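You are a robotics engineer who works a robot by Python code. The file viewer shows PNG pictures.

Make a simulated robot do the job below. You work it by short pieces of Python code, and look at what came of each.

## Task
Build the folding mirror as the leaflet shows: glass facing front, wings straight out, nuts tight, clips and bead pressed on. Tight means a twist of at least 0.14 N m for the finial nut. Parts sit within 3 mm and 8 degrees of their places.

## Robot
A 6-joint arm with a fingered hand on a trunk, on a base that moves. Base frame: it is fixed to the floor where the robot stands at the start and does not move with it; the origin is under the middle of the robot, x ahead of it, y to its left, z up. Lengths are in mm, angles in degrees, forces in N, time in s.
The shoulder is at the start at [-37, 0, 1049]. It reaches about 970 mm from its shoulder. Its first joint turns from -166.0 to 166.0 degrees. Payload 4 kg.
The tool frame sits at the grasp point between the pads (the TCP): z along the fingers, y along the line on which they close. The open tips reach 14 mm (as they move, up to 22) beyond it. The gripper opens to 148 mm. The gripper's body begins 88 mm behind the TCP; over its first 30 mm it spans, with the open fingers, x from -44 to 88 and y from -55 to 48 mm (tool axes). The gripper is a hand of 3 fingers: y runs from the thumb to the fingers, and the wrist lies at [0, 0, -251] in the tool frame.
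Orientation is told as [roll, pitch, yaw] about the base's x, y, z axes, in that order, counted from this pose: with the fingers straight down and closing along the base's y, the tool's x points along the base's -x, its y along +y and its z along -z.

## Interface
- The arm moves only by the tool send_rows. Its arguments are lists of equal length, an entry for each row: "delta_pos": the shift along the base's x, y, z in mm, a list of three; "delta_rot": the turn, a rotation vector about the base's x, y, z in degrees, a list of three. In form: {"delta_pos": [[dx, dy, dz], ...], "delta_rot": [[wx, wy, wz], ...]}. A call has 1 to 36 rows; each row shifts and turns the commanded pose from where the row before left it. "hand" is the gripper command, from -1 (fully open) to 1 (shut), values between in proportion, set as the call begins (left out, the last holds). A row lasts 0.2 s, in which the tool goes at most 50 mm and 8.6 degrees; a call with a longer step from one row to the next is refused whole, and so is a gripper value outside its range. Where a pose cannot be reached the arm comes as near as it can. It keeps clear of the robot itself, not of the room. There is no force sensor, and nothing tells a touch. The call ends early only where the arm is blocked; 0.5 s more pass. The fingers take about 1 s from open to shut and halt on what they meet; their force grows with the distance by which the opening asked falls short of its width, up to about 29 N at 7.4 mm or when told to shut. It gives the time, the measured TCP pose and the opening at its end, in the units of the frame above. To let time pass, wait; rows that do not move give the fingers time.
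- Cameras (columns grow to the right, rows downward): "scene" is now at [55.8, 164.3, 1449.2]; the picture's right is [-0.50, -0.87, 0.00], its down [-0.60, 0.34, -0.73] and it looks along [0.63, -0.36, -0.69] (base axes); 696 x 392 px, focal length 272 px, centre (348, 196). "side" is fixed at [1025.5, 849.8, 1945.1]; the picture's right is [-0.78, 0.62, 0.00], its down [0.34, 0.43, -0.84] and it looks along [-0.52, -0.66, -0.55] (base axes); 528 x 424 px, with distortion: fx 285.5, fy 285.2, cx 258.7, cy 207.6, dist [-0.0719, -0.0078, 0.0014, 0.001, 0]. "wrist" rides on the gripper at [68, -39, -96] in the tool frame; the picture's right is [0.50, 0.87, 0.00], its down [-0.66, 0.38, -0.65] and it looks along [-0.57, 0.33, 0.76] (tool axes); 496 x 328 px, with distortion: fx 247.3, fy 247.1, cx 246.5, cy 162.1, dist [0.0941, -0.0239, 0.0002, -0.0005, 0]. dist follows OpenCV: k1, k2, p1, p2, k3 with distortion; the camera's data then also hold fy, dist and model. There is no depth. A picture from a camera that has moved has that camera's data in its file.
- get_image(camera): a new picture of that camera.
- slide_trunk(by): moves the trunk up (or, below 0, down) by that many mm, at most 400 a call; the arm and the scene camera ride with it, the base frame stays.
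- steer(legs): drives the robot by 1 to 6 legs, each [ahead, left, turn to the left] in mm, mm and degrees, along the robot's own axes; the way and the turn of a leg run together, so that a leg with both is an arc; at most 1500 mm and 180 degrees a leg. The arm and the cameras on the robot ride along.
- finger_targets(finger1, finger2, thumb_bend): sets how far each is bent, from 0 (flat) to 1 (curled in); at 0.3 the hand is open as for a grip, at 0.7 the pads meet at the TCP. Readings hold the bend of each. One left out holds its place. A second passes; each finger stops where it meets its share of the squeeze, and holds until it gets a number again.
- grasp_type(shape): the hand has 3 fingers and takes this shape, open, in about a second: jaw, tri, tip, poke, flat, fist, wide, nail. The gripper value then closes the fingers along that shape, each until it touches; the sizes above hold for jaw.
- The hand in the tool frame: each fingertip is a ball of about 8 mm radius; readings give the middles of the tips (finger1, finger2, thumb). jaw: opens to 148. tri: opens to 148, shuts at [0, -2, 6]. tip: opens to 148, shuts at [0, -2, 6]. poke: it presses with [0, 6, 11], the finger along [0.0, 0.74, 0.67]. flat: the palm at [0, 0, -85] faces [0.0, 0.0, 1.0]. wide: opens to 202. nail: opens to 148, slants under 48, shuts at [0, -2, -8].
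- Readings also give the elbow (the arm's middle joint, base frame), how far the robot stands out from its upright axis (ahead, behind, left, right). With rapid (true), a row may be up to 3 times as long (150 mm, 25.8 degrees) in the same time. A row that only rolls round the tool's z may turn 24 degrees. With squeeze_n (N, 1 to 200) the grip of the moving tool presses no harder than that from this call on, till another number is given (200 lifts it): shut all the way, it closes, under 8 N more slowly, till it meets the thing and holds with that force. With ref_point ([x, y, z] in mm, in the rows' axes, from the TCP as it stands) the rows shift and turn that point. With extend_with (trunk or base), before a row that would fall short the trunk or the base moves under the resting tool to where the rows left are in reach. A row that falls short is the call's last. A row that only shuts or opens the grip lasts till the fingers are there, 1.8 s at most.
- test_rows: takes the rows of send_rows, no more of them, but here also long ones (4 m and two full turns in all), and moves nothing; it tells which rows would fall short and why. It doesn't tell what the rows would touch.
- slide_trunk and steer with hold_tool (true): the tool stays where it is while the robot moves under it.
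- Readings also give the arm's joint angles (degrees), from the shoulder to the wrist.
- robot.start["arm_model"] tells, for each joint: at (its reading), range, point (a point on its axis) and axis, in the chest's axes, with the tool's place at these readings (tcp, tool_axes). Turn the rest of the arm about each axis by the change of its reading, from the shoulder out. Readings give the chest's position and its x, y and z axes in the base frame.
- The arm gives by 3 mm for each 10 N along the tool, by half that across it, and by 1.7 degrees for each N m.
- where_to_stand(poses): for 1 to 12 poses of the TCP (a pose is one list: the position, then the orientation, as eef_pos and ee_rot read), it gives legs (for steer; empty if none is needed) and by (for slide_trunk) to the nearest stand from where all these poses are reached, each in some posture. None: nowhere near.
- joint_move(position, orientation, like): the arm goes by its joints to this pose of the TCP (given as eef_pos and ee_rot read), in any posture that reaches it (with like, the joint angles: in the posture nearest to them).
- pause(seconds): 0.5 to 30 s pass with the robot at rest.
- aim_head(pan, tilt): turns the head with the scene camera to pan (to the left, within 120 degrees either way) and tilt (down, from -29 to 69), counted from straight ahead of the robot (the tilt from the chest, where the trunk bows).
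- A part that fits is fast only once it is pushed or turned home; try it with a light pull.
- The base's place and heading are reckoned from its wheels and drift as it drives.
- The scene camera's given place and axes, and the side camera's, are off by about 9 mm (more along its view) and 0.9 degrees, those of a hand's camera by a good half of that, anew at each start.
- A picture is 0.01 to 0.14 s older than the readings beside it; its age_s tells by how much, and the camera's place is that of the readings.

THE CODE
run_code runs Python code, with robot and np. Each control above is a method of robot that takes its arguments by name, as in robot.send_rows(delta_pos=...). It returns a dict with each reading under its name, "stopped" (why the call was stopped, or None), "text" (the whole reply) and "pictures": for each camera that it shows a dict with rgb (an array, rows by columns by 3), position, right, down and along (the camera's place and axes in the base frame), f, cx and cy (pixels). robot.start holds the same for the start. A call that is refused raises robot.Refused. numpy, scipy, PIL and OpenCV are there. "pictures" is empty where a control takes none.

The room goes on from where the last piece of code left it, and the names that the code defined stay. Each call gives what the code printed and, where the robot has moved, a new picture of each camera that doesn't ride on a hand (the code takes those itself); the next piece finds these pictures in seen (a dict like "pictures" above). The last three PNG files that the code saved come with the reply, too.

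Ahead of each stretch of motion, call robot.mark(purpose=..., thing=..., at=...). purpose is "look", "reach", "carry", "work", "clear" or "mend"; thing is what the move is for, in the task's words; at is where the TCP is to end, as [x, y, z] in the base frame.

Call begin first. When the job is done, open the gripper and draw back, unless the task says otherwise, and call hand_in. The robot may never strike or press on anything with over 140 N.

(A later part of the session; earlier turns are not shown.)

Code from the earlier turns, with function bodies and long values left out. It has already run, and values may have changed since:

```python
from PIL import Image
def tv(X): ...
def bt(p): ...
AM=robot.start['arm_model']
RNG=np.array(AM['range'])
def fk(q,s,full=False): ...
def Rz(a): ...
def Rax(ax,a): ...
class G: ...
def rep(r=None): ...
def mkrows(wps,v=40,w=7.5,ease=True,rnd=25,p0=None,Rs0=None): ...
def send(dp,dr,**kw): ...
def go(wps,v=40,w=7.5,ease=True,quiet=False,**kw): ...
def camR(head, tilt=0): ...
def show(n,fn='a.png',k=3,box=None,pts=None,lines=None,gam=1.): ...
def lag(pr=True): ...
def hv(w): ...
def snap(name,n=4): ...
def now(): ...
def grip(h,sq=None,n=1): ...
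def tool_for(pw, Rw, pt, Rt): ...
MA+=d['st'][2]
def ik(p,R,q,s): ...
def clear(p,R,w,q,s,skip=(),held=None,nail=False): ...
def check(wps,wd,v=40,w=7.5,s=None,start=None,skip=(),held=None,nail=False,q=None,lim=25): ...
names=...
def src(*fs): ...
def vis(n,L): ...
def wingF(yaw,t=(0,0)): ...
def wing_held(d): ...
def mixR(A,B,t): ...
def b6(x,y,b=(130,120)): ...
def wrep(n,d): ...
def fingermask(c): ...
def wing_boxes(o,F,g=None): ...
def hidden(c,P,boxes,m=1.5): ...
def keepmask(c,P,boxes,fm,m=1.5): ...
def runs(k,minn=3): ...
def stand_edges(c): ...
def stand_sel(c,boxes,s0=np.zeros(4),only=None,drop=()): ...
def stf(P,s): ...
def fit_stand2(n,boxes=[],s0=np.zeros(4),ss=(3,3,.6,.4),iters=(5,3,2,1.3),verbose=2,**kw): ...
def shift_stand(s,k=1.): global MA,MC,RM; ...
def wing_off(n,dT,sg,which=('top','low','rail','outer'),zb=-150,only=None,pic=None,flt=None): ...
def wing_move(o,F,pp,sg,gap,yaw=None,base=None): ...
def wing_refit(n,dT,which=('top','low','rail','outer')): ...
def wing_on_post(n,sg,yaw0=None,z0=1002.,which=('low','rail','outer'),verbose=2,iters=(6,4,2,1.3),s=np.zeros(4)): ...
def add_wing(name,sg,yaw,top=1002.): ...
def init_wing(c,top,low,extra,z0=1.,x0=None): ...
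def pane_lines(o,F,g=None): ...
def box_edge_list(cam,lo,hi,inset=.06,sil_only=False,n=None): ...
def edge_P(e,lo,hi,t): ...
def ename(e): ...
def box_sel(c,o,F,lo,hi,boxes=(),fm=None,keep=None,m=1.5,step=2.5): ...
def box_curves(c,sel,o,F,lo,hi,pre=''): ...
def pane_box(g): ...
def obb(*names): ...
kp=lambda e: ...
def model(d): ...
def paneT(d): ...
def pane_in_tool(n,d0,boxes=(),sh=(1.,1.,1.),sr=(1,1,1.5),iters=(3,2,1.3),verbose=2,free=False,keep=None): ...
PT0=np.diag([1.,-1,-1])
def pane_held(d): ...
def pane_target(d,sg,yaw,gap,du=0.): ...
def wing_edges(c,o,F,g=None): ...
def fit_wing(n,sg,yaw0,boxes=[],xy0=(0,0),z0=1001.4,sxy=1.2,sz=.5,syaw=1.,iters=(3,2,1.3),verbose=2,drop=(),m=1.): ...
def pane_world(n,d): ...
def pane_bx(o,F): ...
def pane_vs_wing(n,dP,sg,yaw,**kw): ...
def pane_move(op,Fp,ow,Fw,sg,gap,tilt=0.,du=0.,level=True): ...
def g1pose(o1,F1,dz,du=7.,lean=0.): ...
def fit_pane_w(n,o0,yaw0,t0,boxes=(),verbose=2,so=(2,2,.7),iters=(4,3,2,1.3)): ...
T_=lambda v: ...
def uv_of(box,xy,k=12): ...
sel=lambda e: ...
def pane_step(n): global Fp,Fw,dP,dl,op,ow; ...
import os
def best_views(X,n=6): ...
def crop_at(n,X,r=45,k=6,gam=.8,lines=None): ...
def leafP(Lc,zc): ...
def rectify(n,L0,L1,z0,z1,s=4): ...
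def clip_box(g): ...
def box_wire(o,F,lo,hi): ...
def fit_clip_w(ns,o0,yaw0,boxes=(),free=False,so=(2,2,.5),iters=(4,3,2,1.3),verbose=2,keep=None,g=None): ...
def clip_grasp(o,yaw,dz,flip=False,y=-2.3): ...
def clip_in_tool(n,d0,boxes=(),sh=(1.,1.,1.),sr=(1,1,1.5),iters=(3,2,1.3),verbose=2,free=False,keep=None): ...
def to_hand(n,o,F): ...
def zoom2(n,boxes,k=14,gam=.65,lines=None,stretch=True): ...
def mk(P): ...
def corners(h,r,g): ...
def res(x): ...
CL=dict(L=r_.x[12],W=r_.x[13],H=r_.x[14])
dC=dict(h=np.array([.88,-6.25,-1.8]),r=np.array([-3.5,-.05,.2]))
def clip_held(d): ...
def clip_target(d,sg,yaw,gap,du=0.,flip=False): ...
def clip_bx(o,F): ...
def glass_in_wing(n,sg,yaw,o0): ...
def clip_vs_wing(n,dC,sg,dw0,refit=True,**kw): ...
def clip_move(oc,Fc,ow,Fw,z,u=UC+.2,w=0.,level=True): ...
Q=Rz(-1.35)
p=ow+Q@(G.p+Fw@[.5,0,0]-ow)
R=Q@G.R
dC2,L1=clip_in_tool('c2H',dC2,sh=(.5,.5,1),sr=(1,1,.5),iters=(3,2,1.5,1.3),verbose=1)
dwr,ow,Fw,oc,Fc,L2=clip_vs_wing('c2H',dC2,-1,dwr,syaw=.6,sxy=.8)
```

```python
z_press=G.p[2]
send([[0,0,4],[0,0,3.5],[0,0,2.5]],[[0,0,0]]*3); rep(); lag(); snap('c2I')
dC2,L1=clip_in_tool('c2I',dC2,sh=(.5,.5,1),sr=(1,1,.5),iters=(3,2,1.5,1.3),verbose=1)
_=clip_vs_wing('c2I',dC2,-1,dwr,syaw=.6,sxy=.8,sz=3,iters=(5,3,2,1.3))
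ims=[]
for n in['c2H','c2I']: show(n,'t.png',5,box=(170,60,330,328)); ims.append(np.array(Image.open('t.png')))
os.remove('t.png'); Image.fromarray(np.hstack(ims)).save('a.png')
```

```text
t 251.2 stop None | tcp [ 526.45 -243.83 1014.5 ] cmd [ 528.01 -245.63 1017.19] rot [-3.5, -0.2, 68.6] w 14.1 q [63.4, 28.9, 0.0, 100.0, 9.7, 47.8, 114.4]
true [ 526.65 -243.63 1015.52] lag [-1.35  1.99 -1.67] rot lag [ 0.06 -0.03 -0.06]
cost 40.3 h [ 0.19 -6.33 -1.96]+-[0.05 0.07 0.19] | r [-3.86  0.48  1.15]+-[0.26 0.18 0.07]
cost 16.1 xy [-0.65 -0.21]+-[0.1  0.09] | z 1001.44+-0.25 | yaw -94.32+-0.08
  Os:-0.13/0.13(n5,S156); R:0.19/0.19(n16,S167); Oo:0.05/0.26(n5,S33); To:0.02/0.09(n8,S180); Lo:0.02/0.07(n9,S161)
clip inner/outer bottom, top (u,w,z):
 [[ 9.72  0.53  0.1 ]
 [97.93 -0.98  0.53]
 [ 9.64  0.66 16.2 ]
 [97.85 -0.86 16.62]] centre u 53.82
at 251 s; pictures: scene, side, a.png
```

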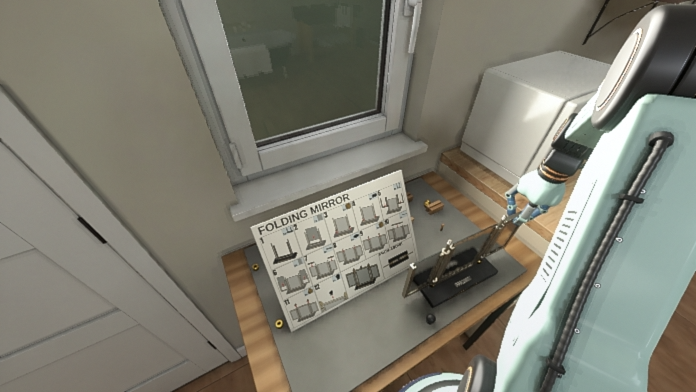

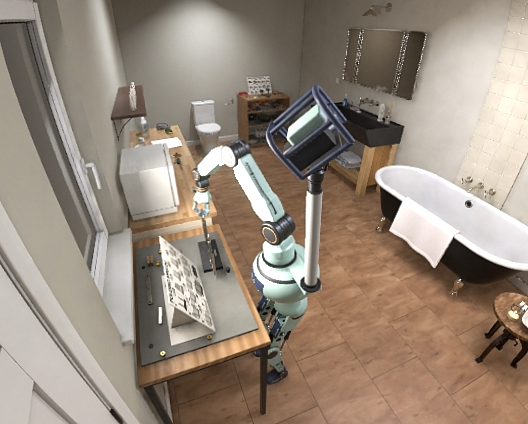

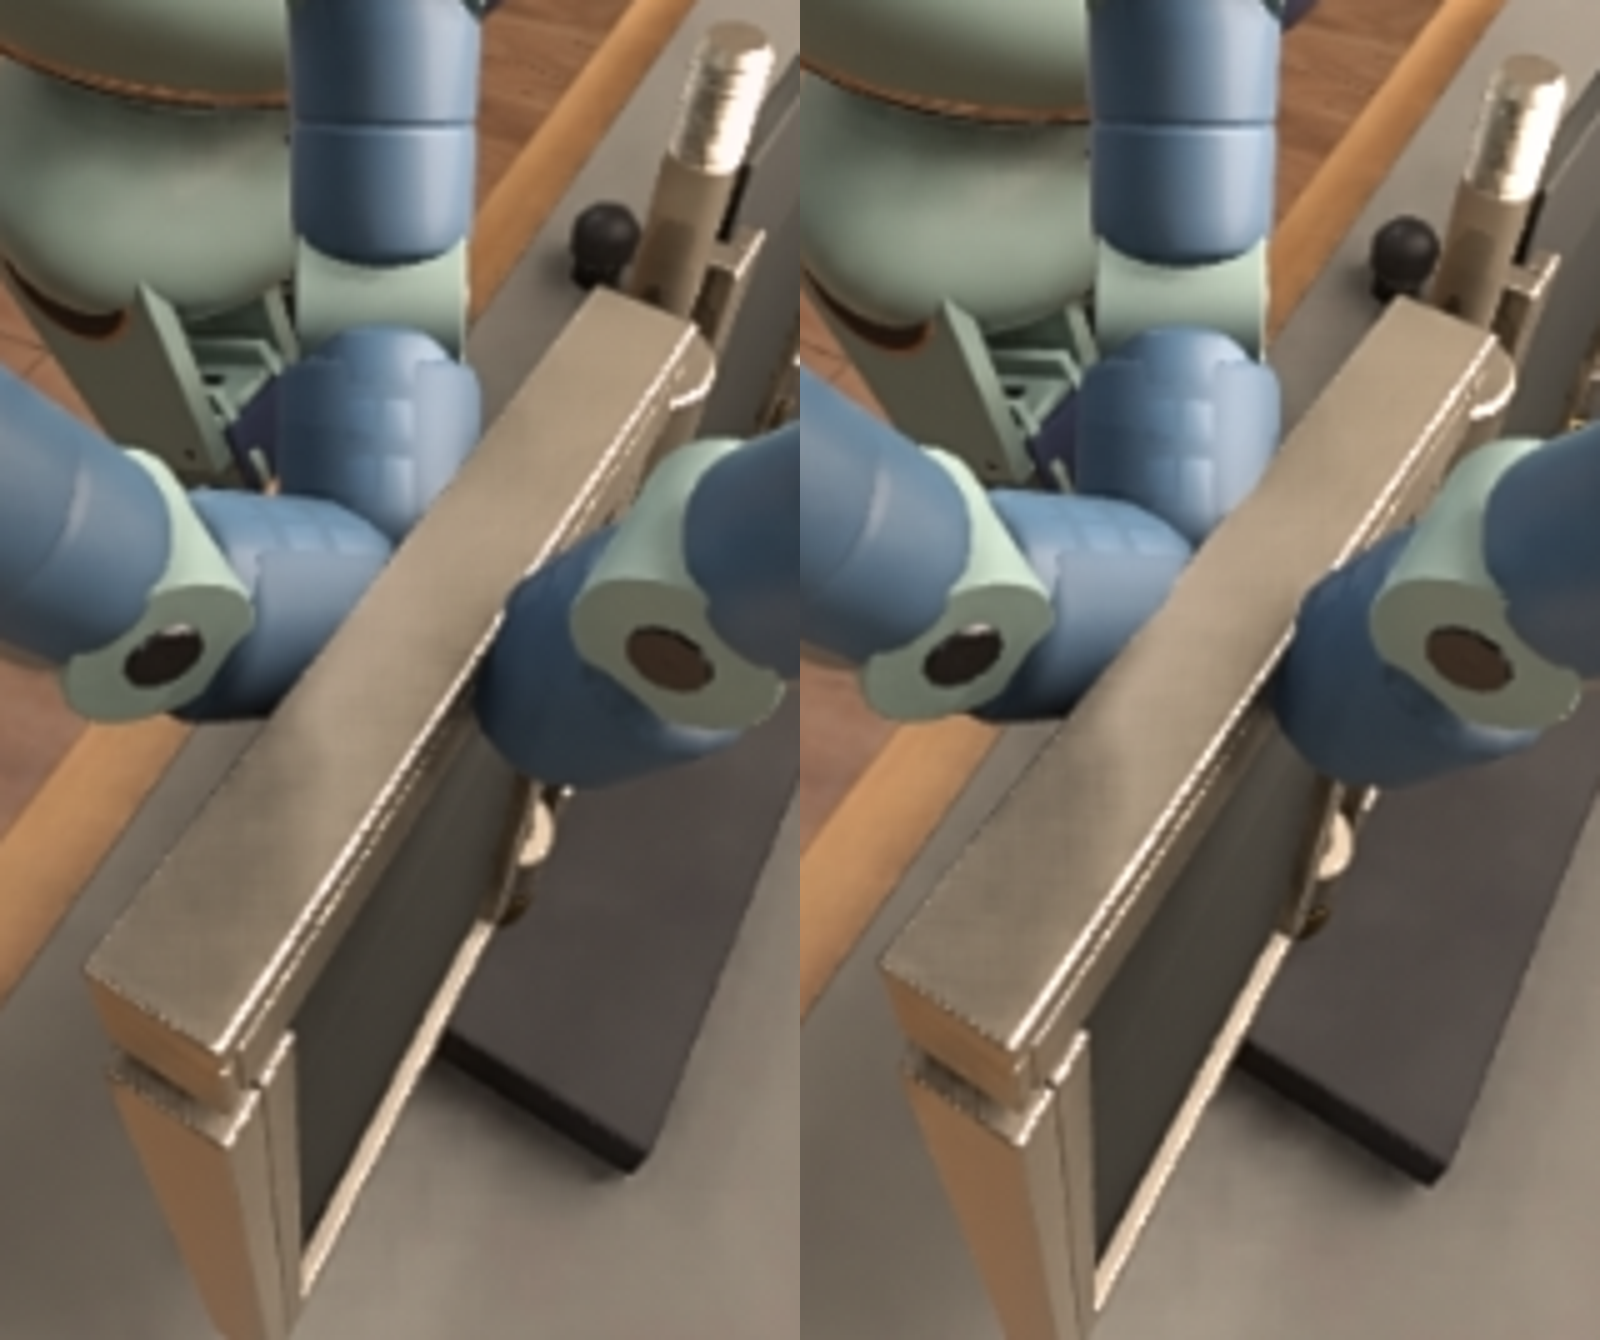

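```python
send([T_((0,1.6,1.0)),[0,0,0]],[[0,0,0]]*2); rep(); lag(); snap('c2J')
dC2,L1=clip_in_tool('c2J',dC2,sh=(.5,.5,1),sr=(1,1,.5),iters=(3,2,1.5,1.3),verbose=1)
_=clip_vs_wing('c2J',dC2,-1,dwr,syaw=.6,sxy=.8,z0=1003,sz=3,iters=(5,3,2,1.3))
ims=[]
for n in['c2I','c2J']: show(n,'t.png',5,box=(170,60,330,328)); ims.append(np.array(Image.open('t.png')))
os.remove('t.png'); Image.fromarray(np.hstack(ims)).save('a.png')
```

```text
t 251.7 stop None | tcp [ 527.11 -243.62 1018.8 ] cmd [ 528.01 -244.03 1018.19] rot [-3.4, -0.1, 68.5] w 14.1 q [63.3, 28.5, 0.0, 100.2, 9.6, 47.8, 114.6]
true [ 527.35 -243.3  1018.55] lag [-0.65  0.73  0.36] rot lag [-0.06 -0.01 -0.16]
cost 35.6 h [ 0.47 -6.29 -1.93]+-[0.05 0.07 0.19] | r [-3.61  0.23  0.97]+-[0.28 0.19 0.07]
cost 12.4 xy [-0.    0.02]+-[0.09 0.08] | z 1004.54+-0.27 | yaw -94.24+-0.08
  Os:-0.09/0.09(n5,S148); R:0.29/0.29(n16,S167); Oo:-0.01/0.11(n5,S27); To:0.06/0.06(n7,S191); Lo:-0.03/0.09(n9,S162)
clip inner/outer bottom, top (u,w,z):
 [[ 9.81  0.51  0.09]
 [98.03 -1.    0.32]
 [ 9.77  0.56 16.19]
 [97.99 -0.94 16.42]] centre u 53.92
at 252 s; pictures: scene, side, a.png
```

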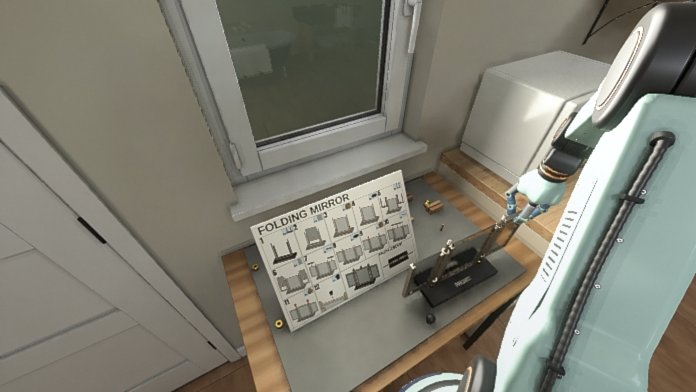

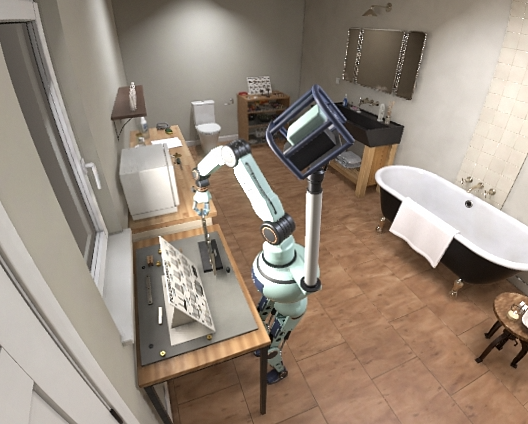

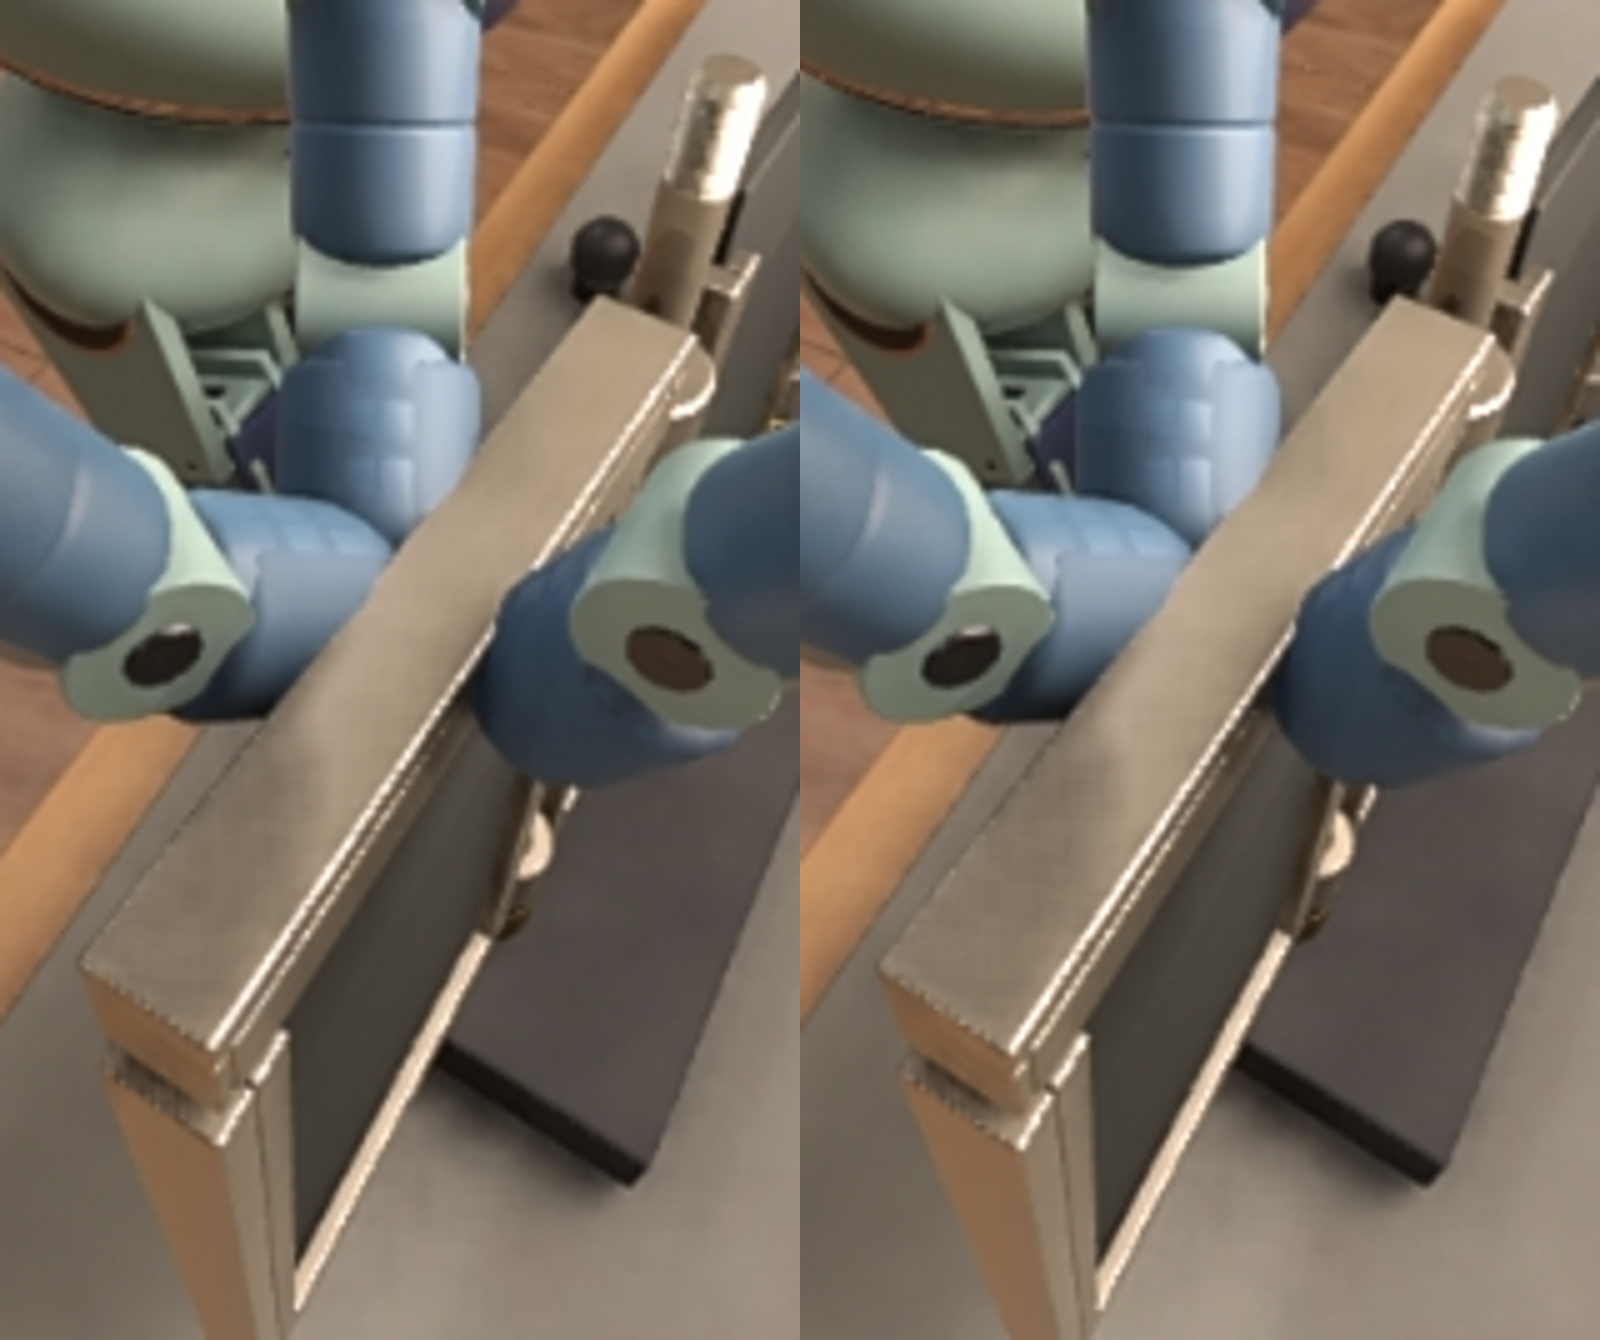

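```python
send([[0,0,-2.5],[0,0,-2.3]],[[0,0,0]]*2); rep(); lag()
dwr=_[0]; add_wing('wR',-1,dwr['yaw'],1017.5)
print(RNG); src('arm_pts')
o1c=bt((851,210.5,828.3))
for flip in(False,True):
  for lean in(0,4,8,12):
    pG,RG=clip_grasp(o1c,-95.9,1.5,flip=flip,y=-5); RG=Rax(T_((0,1,0)),lean)@RG
    q0=np.array([0,50,0,70,0,50,170 if not flip else 0.]); q,e=ik(pG,RG,q0,G.s)
    print(flip,lean,(RG[:,2]@Rz(-17.2)).round(2),q.round(0),round(e,1),clear(pG,RG,40,q,G.s,skip=('clip1','mat'))[:4])
```

```text
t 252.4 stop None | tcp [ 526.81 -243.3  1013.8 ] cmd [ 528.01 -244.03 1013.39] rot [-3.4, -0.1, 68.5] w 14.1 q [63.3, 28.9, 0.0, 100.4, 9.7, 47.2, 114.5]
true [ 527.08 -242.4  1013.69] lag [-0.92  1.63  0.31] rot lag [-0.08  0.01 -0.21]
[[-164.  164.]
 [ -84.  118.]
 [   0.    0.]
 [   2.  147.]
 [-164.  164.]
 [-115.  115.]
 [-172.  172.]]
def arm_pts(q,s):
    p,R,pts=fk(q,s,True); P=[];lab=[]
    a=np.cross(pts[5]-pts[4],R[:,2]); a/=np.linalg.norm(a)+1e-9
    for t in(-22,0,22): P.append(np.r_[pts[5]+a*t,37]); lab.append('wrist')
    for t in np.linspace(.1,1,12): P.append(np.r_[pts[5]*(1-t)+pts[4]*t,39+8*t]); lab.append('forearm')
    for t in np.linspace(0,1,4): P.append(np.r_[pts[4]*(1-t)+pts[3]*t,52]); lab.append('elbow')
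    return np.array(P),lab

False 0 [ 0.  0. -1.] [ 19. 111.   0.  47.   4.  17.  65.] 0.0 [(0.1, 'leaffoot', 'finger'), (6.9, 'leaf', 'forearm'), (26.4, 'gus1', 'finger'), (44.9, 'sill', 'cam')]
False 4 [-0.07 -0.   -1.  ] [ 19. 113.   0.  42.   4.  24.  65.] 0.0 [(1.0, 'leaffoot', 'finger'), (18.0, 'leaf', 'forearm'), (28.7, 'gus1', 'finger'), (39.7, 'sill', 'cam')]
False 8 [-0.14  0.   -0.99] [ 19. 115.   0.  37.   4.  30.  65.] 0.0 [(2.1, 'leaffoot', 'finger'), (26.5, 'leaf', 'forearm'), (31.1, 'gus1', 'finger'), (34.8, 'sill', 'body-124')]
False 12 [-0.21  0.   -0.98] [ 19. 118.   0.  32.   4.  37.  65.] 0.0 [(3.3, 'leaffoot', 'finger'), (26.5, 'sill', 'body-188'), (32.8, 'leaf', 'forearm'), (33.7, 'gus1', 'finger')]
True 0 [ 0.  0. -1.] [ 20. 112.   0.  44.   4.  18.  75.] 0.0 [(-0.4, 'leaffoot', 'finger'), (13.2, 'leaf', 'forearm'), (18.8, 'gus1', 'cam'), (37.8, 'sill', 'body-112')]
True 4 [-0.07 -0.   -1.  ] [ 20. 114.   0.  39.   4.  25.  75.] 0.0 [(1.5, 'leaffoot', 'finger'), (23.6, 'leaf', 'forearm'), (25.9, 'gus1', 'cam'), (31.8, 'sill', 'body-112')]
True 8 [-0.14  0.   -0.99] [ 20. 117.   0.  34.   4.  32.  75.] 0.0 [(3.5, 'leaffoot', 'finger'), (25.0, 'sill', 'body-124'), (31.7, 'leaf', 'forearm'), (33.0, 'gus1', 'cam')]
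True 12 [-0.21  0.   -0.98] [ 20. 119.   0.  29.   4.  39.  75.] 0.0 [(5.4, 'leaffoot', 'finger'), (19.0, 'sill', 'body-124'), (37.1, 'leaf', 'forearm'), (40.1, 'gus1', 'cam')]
at 252 s; pictures: scene, side
```

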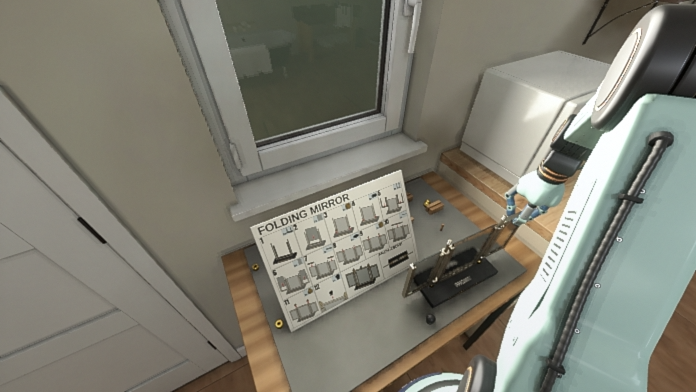

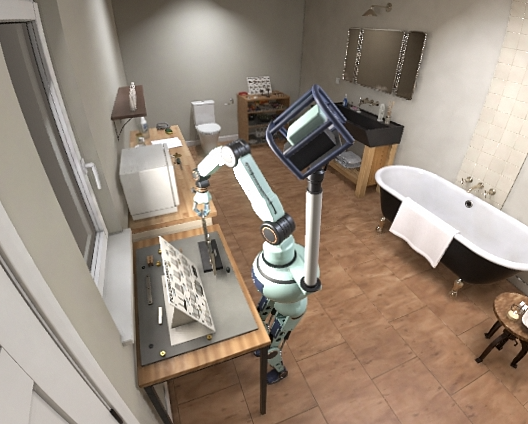

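```python
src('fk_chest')
import types,builtins
used={}
for k,f in list(globals().items()):
    if isinstance(f,types.FunctionType) and f.__globals__ is globals():
        def names(co):
            s=set(co.co_names)
            for c_ in co.co_consts:
                if isinstance(c_,types.CodeType): s|=names(c_)
            return s
        for nm in names(f.__code__):
            if nm in globals() and not callable(globals()[nm]) and not isinstance(globals()[nm],types.ModuleType): used.setdefault(nm,[]).append(k)
print({k:v[:3] for k,v in used.items()})
```

```text
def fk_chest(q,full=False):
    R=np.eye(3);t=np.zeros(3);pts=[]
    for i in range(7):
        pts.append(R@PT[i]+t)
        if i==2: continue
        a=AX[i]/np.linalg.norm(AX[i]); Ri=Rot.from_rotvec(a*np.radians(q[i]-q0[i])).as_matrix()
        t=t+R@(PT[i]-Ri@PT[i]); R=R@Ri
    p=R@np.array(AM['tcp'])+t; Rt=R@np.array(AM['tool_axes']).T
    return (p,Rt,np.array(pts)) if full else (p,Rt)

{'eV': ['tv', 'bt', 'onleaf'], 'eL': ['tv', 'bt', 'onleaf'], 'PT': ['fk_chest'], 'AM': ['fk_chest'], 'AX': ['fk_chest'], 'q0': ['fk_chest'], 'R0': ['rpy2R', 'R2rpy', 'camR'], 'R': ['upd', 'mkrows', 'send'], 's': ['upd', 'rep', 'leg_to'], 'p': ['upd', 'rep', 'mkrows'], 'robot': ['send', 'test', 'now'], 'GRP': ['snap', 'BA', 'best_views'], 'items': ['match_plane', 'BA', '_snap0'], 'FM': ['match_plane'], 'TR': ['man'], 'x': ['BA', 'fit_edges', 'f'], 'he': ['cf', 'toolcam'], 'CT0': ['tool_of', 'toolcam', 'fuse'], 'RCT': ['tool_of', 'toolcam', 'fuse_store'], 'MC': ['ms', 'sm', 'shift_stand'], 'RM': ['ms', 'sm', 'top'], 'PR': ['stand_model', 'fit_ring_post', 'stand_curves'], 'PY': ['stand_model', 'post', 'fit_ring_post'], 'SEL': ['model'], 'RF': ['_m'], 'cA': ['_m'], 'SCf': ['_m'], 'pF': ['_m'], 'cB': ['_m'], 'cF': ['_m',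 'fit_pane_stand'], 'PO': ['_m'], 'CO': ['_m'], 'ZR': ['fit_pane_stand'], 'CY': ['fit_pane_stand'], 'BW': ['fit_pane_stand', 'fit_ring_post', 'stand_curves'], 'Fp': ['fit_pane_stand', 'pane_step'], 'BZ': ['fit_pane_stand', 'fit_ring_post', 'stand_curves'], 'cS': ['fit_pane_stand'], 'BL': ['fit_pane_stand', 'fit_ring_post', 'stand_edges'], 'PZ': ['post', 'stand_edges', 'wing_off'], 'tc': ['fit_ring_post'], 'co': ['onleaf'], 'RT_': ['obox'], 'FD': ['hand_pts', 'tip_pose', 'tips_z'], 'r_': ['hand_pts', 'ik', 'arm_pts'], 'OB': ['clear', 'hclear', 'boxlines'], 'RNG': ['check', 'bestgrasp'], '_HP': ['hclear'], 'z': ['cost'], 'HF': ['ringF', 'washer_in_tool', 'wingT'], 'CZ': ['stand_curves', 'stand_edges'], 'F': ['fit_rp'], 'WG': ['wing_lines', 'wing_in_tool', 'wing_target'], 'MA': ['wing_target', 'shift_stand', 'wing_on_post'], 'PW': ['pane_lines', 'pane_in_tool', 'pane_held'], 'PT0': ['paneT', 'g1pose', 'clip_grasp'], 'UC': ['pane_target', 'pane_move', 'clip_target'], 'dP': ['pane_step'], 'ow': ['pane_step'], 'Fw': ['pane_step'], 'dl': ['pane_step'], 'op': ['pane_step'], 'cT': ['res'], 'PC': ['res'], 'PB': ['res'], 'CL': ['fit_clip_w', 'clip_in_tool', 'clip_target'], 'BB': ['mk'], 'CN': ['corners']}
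at 252 s; pictures: none, as the robot has not moved
```

```python
q0=np.array(AM['at'],float)
print(np.round(fk(np.array(G.s['joint angles']),G.s)[0]-G.s['eef_pos'],2))
for flip in(False,True):
  for lean in(0,4,8,12):
    pG,RG=clip_grasp(o1c,-95.9,1.5,flip=flip,y=-5); RG=Rax(T_((0,1,0)),lean)@RG
    q,e=ik(pG,RG,np.array([0,50,0,70,0,50,170 if not flip else 0.]),G.s)
    print(flip,lean,(RG[:,2]@Rz(-17.2)).round(2),q.round(0),round(e,1),clear(pG,RG,40,q,G.s,skip=('clip1','mat'))[:4])
show('w3D','a.png',3); show('w3A','b.png',3)
```

```text
[-0.92 -0.82  0.86]
False 0 [ 0.  0. -1.] [ -0.  52.   0.  87.  -0.  36. 186.] 0.0 [(0.1, 'leaffoot', 'finger'), (6.9, 'leaf', 'forearm'), (26.4, 'gus1', 'finger'), (44.9, 'sill', 'cam')]
False 4 [-0.07 -0.   -1.  ] [ -0.  54.   0.  82.  -0.  43. 186.] 0.0 [(1.0, 'leaffoot', 'finger'), (18.0, 'leaf', 'forearm'), (28.7, 'gus1', 'finger'), (39.7, 'sill', 'cam')]
False 8 [-0.14  0.   -0.99] [ -0.  57.   0.  77.  -0.  50. 186.] 0.0 [(2.1, 'leaffoot', 'finger'), (26.5, 'leaf', 'forearm'), (31.1, 'gus1', 'finger'), (34.8, 'sill', 'body-124')]
False 12 [-0.21  0.   -0.98] [ -0.  59.   0.  72.   0.  57. 186.] 0.0 [(3.3, 'leaffoot', 'finger'), (26.5, 'sill', 'body-188'), (32.8, 'leaf', 'forearm'), (33.7, 'gus1', 'finger')]
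True 0 [ 0.  0. -1.] [-0. 53.  0. 84. -0. 38.  6.] 0.0 [(-0.4, 'leaffoot', 'finger'), (13.2, 'leaf', 'forearm'), (18.8, 'gus1', 'cam'), (37.8, 'sill', 'body-112')]
True 4 [-0.07 -0.   -1.  ] [-0. 56.  0. 79. -0. 45.  6.] 0.0 [(1.5, 'leaffoot', 'finger'), (23.6, 'leaf', 'forearm'), (25.9, 'gus1', 'cam'), (31.8, 'sill', 'body-112')]
True 8 [-0.14  0.   -0.99] [-0. 58.  0. 74. -0. 52.  6.] 0.0 [(3.5, 'leaffoot', 'finger'), (25.0, 'sill', 'body-124'), (31.7, 'leaf', 'forearm'), (33.0, 'gus1', 'cam')]
True 12 [-0.21  0.   -0.98] [-0. 61.  0. 68. -0. 58.  6.] 0.0 [(5.4, 'leaffoot', 'finger'), (19.0, 'sill', 'body-124'), (37.1, 'leaf', 'forearm'), (40.1, 'gus1', 'cam')]
at 252 s; pictures: a.png, b.png
```

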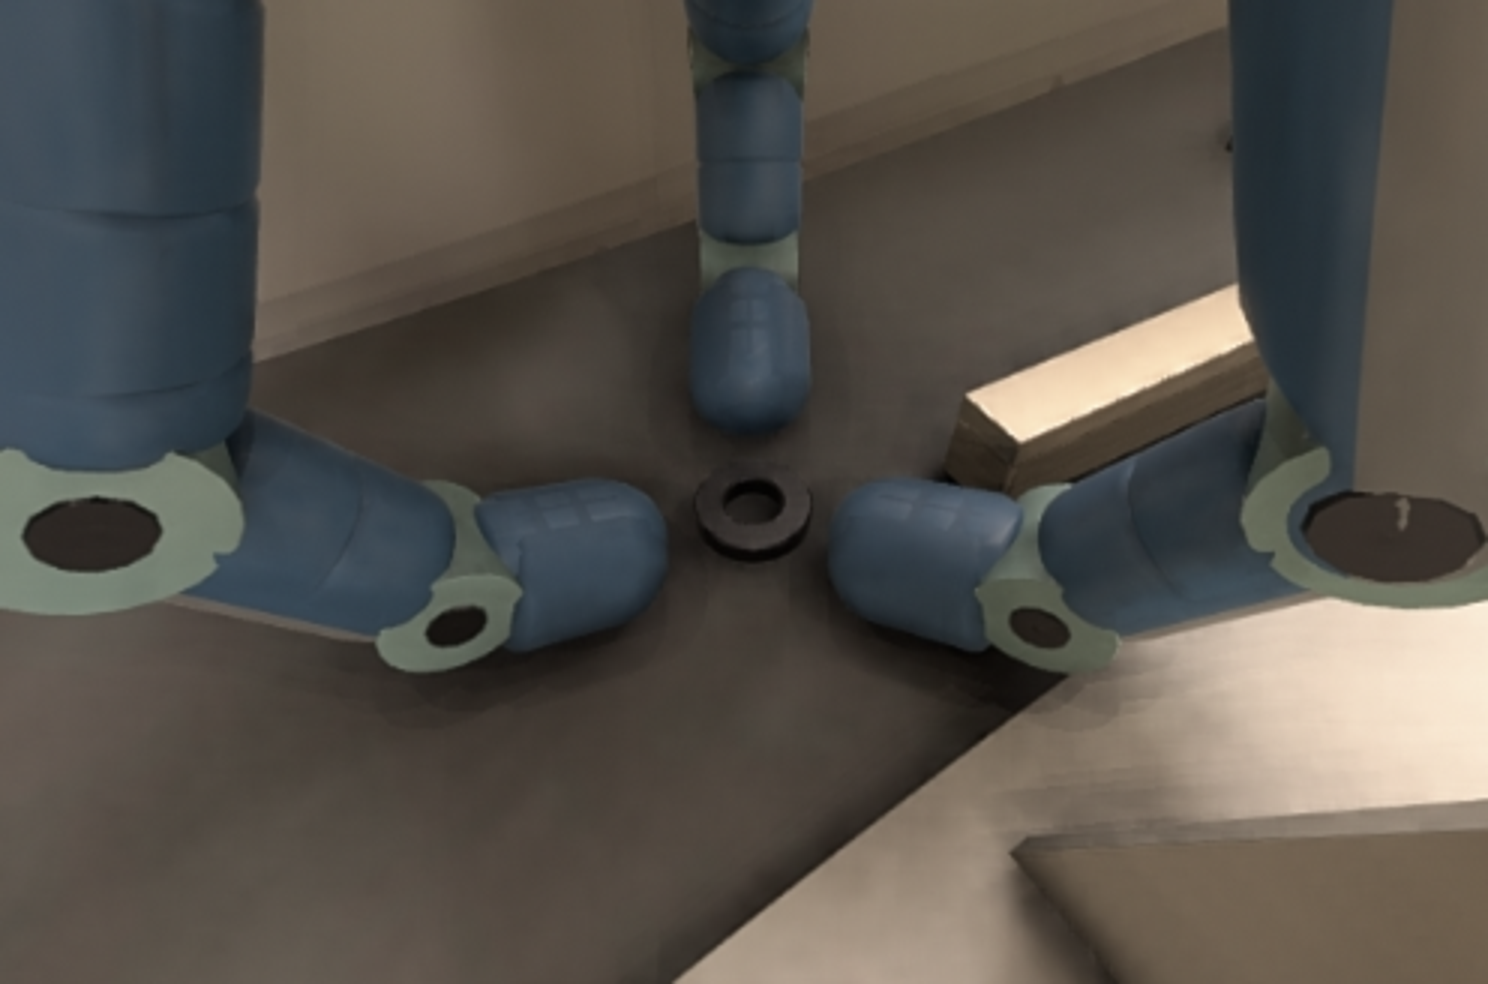

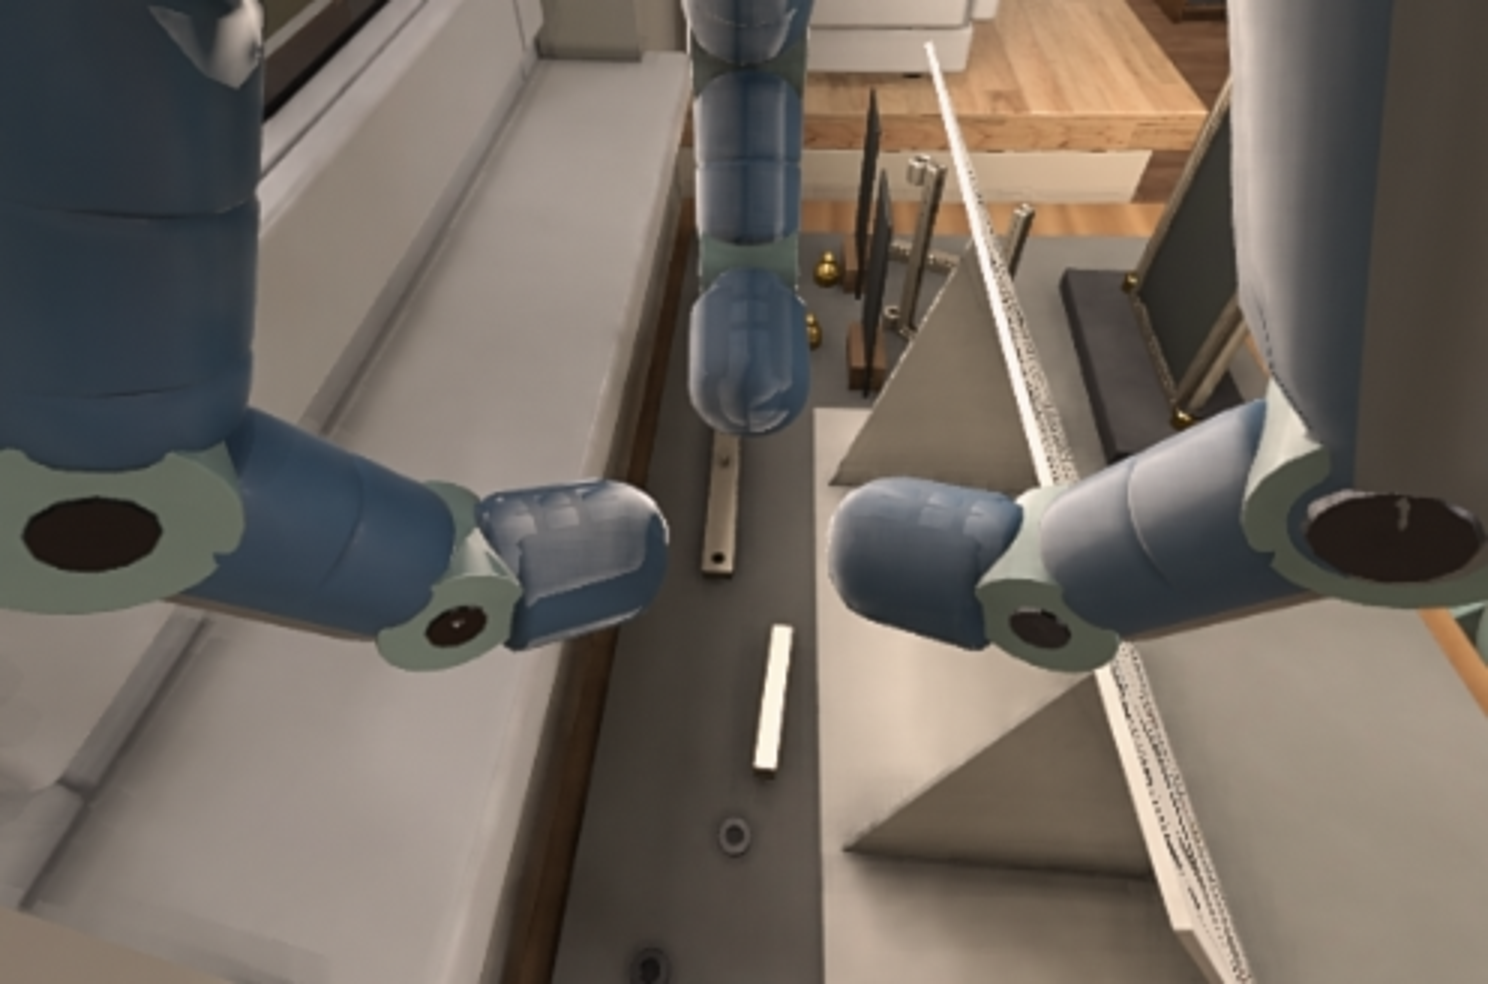

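```python
def c1pose(o,yaw,dz,lean=4):
    F=wingF(yaw+180); return tool_for(o,F,np.array([0,-5.3,dz]),Rax([1,0,0],-lean)@PT0)
pG,RG=c1pose(o1c,-95.9,.5); pH,RH=c1pose(o1c,-95.9,.5); pH=pH+T_((2,0,28)); print(tv(pG),(RG[:,2]@Rz(-17.2)).round(2))
wps=[(G.p+[0,0,25],G.R,16),(G.p+T_((8,-6,62)),G.R,26),(bt((610,-205,1112)),camR(150)),(bt((720,-70,1135)),camR(205)),(bt((825,90,1135)),camR(255)),(bt((868,190,1075)),Rax(T_((0,1,0)),2)@camR(285)),(bt((864,211,960)),RH),(pH,RH,24)]
check(wps+[(pG,RG)],40,lim=30)
dp,dr,PP,RR=mkrows(wps,40); print(len(dp)); print(robot.test_rows(delta_pos=dp.tolist(),delta_rot=dr.tolist())['text'][:200])
```

```text
[856.29 209.95 828.43] [-0.07  0.01 -1.  ]
   mat:-0.1 finger@[856.0, 210.0, 828.0]; leaffoot:0.2 finger@[856.0, 210.0, 828.0]; clip1:3.6 finger@[856.0, 210.0, 828.0]; wR:3.9 finger@[528.0, -244.0, 1013.0]; post-1:17.2 finger@[528.0, -244.0, 1013.0]; leaf:17.7 finger@[867.0, 196.0, 1043.0]; sill:24.1 body-100@[860.0, 210.0, 894.0]; gus1:26.1 cam@[856.0, 210.0, 828.0]; mirror:28.0 finger@[528.0, -244.0, 1013.0]
   q end [ 0. 56.  0. 79.  1. 45.  5.]
35
every row is in reach
fingertips at the last pose, as now bent (base frame): [[888.0, -51.0, 853.0], [883.0, -61.0, 854.0], [865.0, -46.0, 853.0]]
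at 252 s; pictures: scene, side
```

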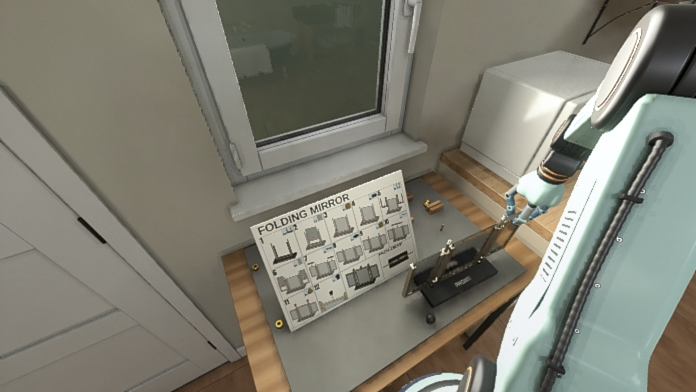

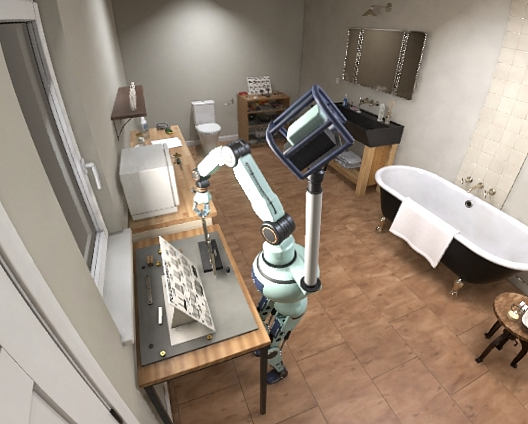

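```python
robot.mark(purpose='clear',thing='clip',at=(G.p+[0,0,62]).round(0).tolist())
grip(hv(40),n=2); snap('c2K')
wps[5]=(bt((876,190,1080)),Rax(T_((0,1,0)),2)@camR(285)); wps[6]=(bt((866,211,960)),RH); pH=pH+[0,0,1]; wps[7]=(pH,RH,24)
check(wps,40,lim=26)
robot.mark(purpose='reach',thing='clip',at=pG.round(0).tolist())
go(wps,40,8); lag(); snap('c1A')
show('c2K','b.png',2)
show('c1A','a.png',3,lines=vis('c1A',box_wire(o1c,wingF(84.1),*clip_box(CL))))
```

```text
t 253.8 stop None | tcp [ 527.84 -243.92 1014.7 ] cmd [ 528.01 -244.03 1013.39] rot [-3.5, 0.0, 68.6] w 38.9 q [63.3, 28.8, 0.0, 100.4, 9.7, 47.3, 114.5]
[[24.1, 13.9, 5.8], [-23.6, 14.5, 6.4], [-0.2, -28.4, 6.2]] [0.6, 0.59, 0.59]
   wR:3.9 finger@[528.0, -244.0, 1013.0]; post-1:17.2 finger@[528.0, -244.0, 1013.0]; clip1:20.2 finger@[858.0, 210.0, 857.0]; leaf:21.7 finger@[872.0, 198.0, 1032.0]; sill:23.3 body-100@[860.0, 210.0, 881.0]
   q end [ 0. 53.  0. 79.  1. 47.  5.]
t 261.1 stop None | tcp [855.05 209.62 857.4 ] cmd [858.29 209.95 857.43] rot [-4.2, 0.2, -113.2] w 39.4 q [0.2, 52.3, 0.0, 80.3, 0.9, 47.0, 5.1]
true [854.93 209.41 857.75] lag [-3.37 -0.54  0.32] rot lag [ 0.25  0.2  -0.11]
at 261 s; pictures: scene, side, b.png, a.png
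```

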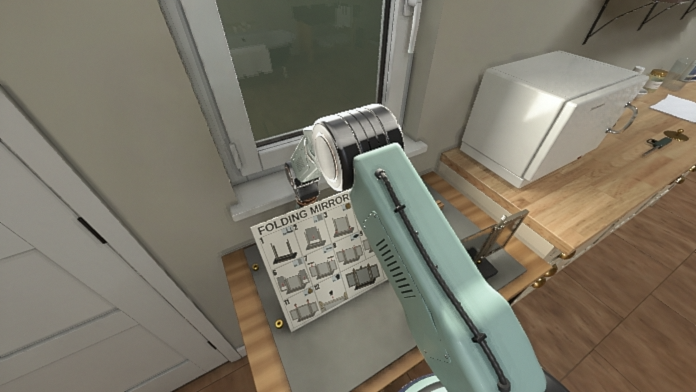

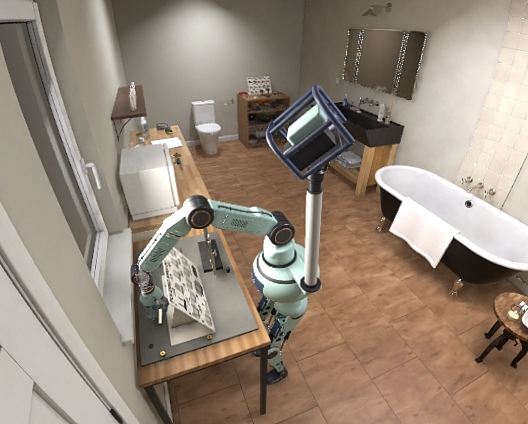

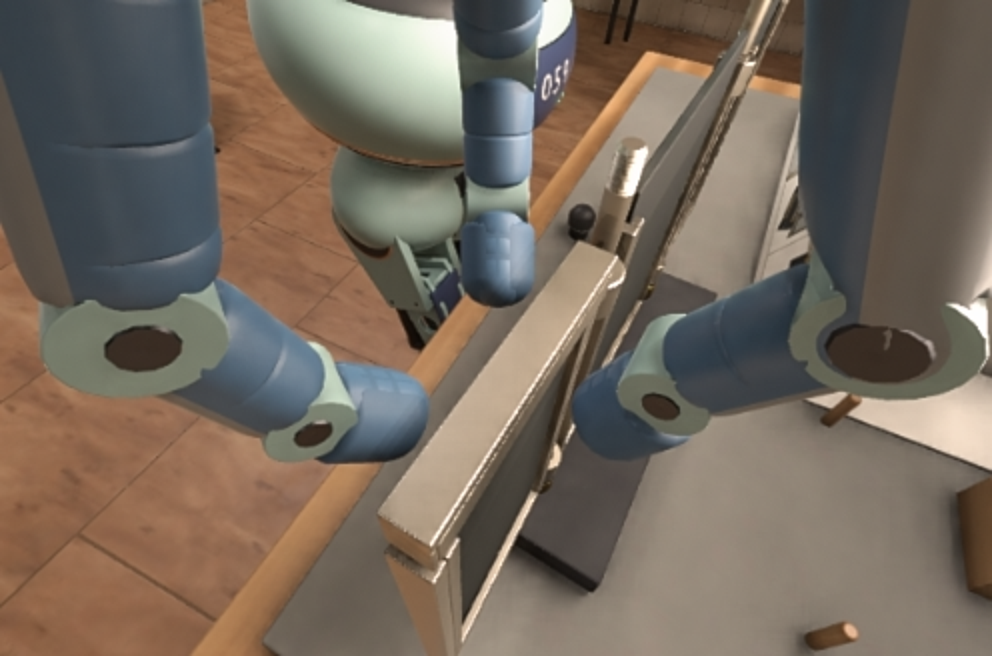

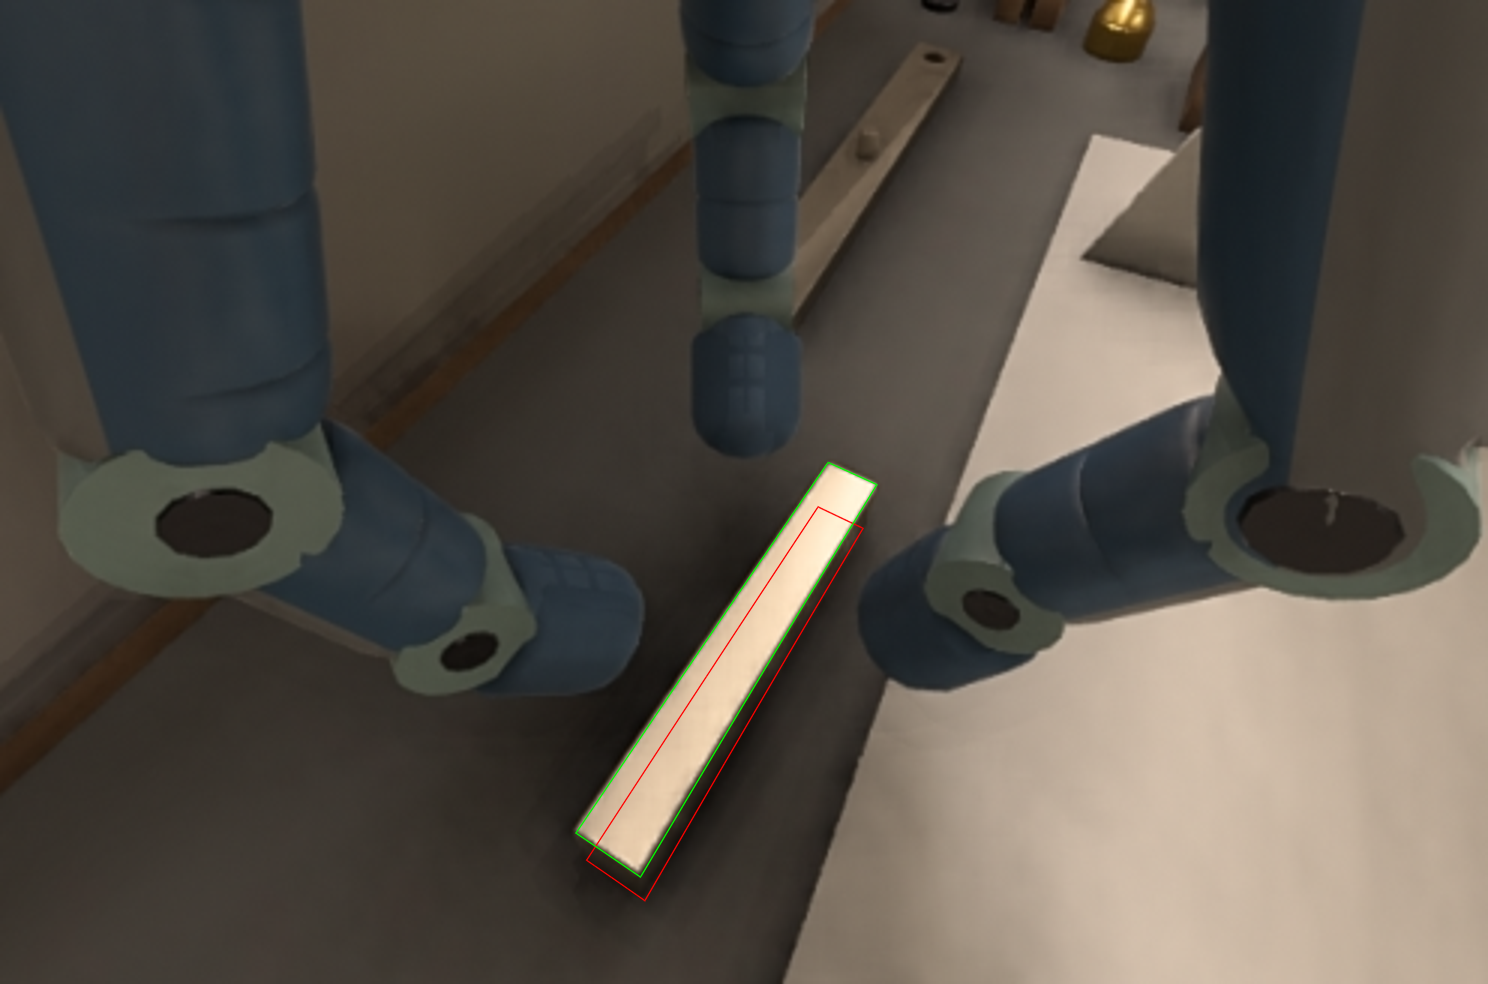

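```python
dc1,L=fit_clip_w(['c1A'],o1c,84.1,so=(1.5,1.5,.6),keep=lambda e:e[0]!=2 and not(e[0]==0 and e[2]==0) and not(e[0]==1 and e[1]==0),iters=(3,2,1.3)); print(tv(dc1['o']))
pG,RG=c1pose(dc1['o'],dc1['yaw']-180,.5); pG[2]=829.6
pt,Rt=now(); off=(G.p-pt)*[.8,.8,.5]
go([(pG+off+[0,0,8],RG,11),(pG+off,RG,6)],10); lag(); snap('c1B')
dC=to_hand('c1B',dc1['o'],wingF(dc1['yaw'])); print(dC)
topk=lambda e:e[0]!=2 and not(e[0]==0 and e[2]==0) and not(e[0]==1 and e[1]==0)
dC,L=clip_in_tool('c1B',dC,sh=(1.5,1.5,.5),sr=(.2,.2,.5),iters=(4,3,2,1.3),keep=topk); show('c1B','a.png',2,lines=vis('c1B',L))
```

```text
cost 6.0 o [875.3  -51.01 827.92]+-[0.07 0.09 0.18] | yaw 83.69+-0.16
  x:-y+z:0.20/0.20(n35,S164); x:+y+z:-0.18/0.18(n35,S177); y:+z-x:-0.05/0.05(n4,S191); y:+z+x:-0.02/0.06(n4,S164)
[851.24 210.11 827.92]
t 262.5 stop None | tcp [857.56 209.98 829.8 ] cmd [859.22 209.96 829.44] rot [-4.2, 0.2, -113.2] w 39.4 q [0.2, 55.6, 0.0, 78.7, 0.9, 45.2, 5.1]
true [857.68 209.78 829.8 ] lag [-1.55 -0.17  0.36] rot lag [0.2  0.16 0.33]
{'h': array([-0.36, -6.28,  2.34]), 'r': array([-4.18, -0.17,  0.34])}
cost 8.2 h [-0.47 -5.86  2.77]+-[0.09 0.1  0.22] | r [-4.13 -0.19  0.32]+-[0.2  0.18 0.16]
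  x:-y+z:0.32/0.32(n35,S147); x:+y+z:-0.28/0.28(n35,S158); y:+z-x:0.01/0.02(n4,S178); y:+z+x:0.01/0.08(n4,S132)
at 262 s; pictures: scene, side, a.png
```

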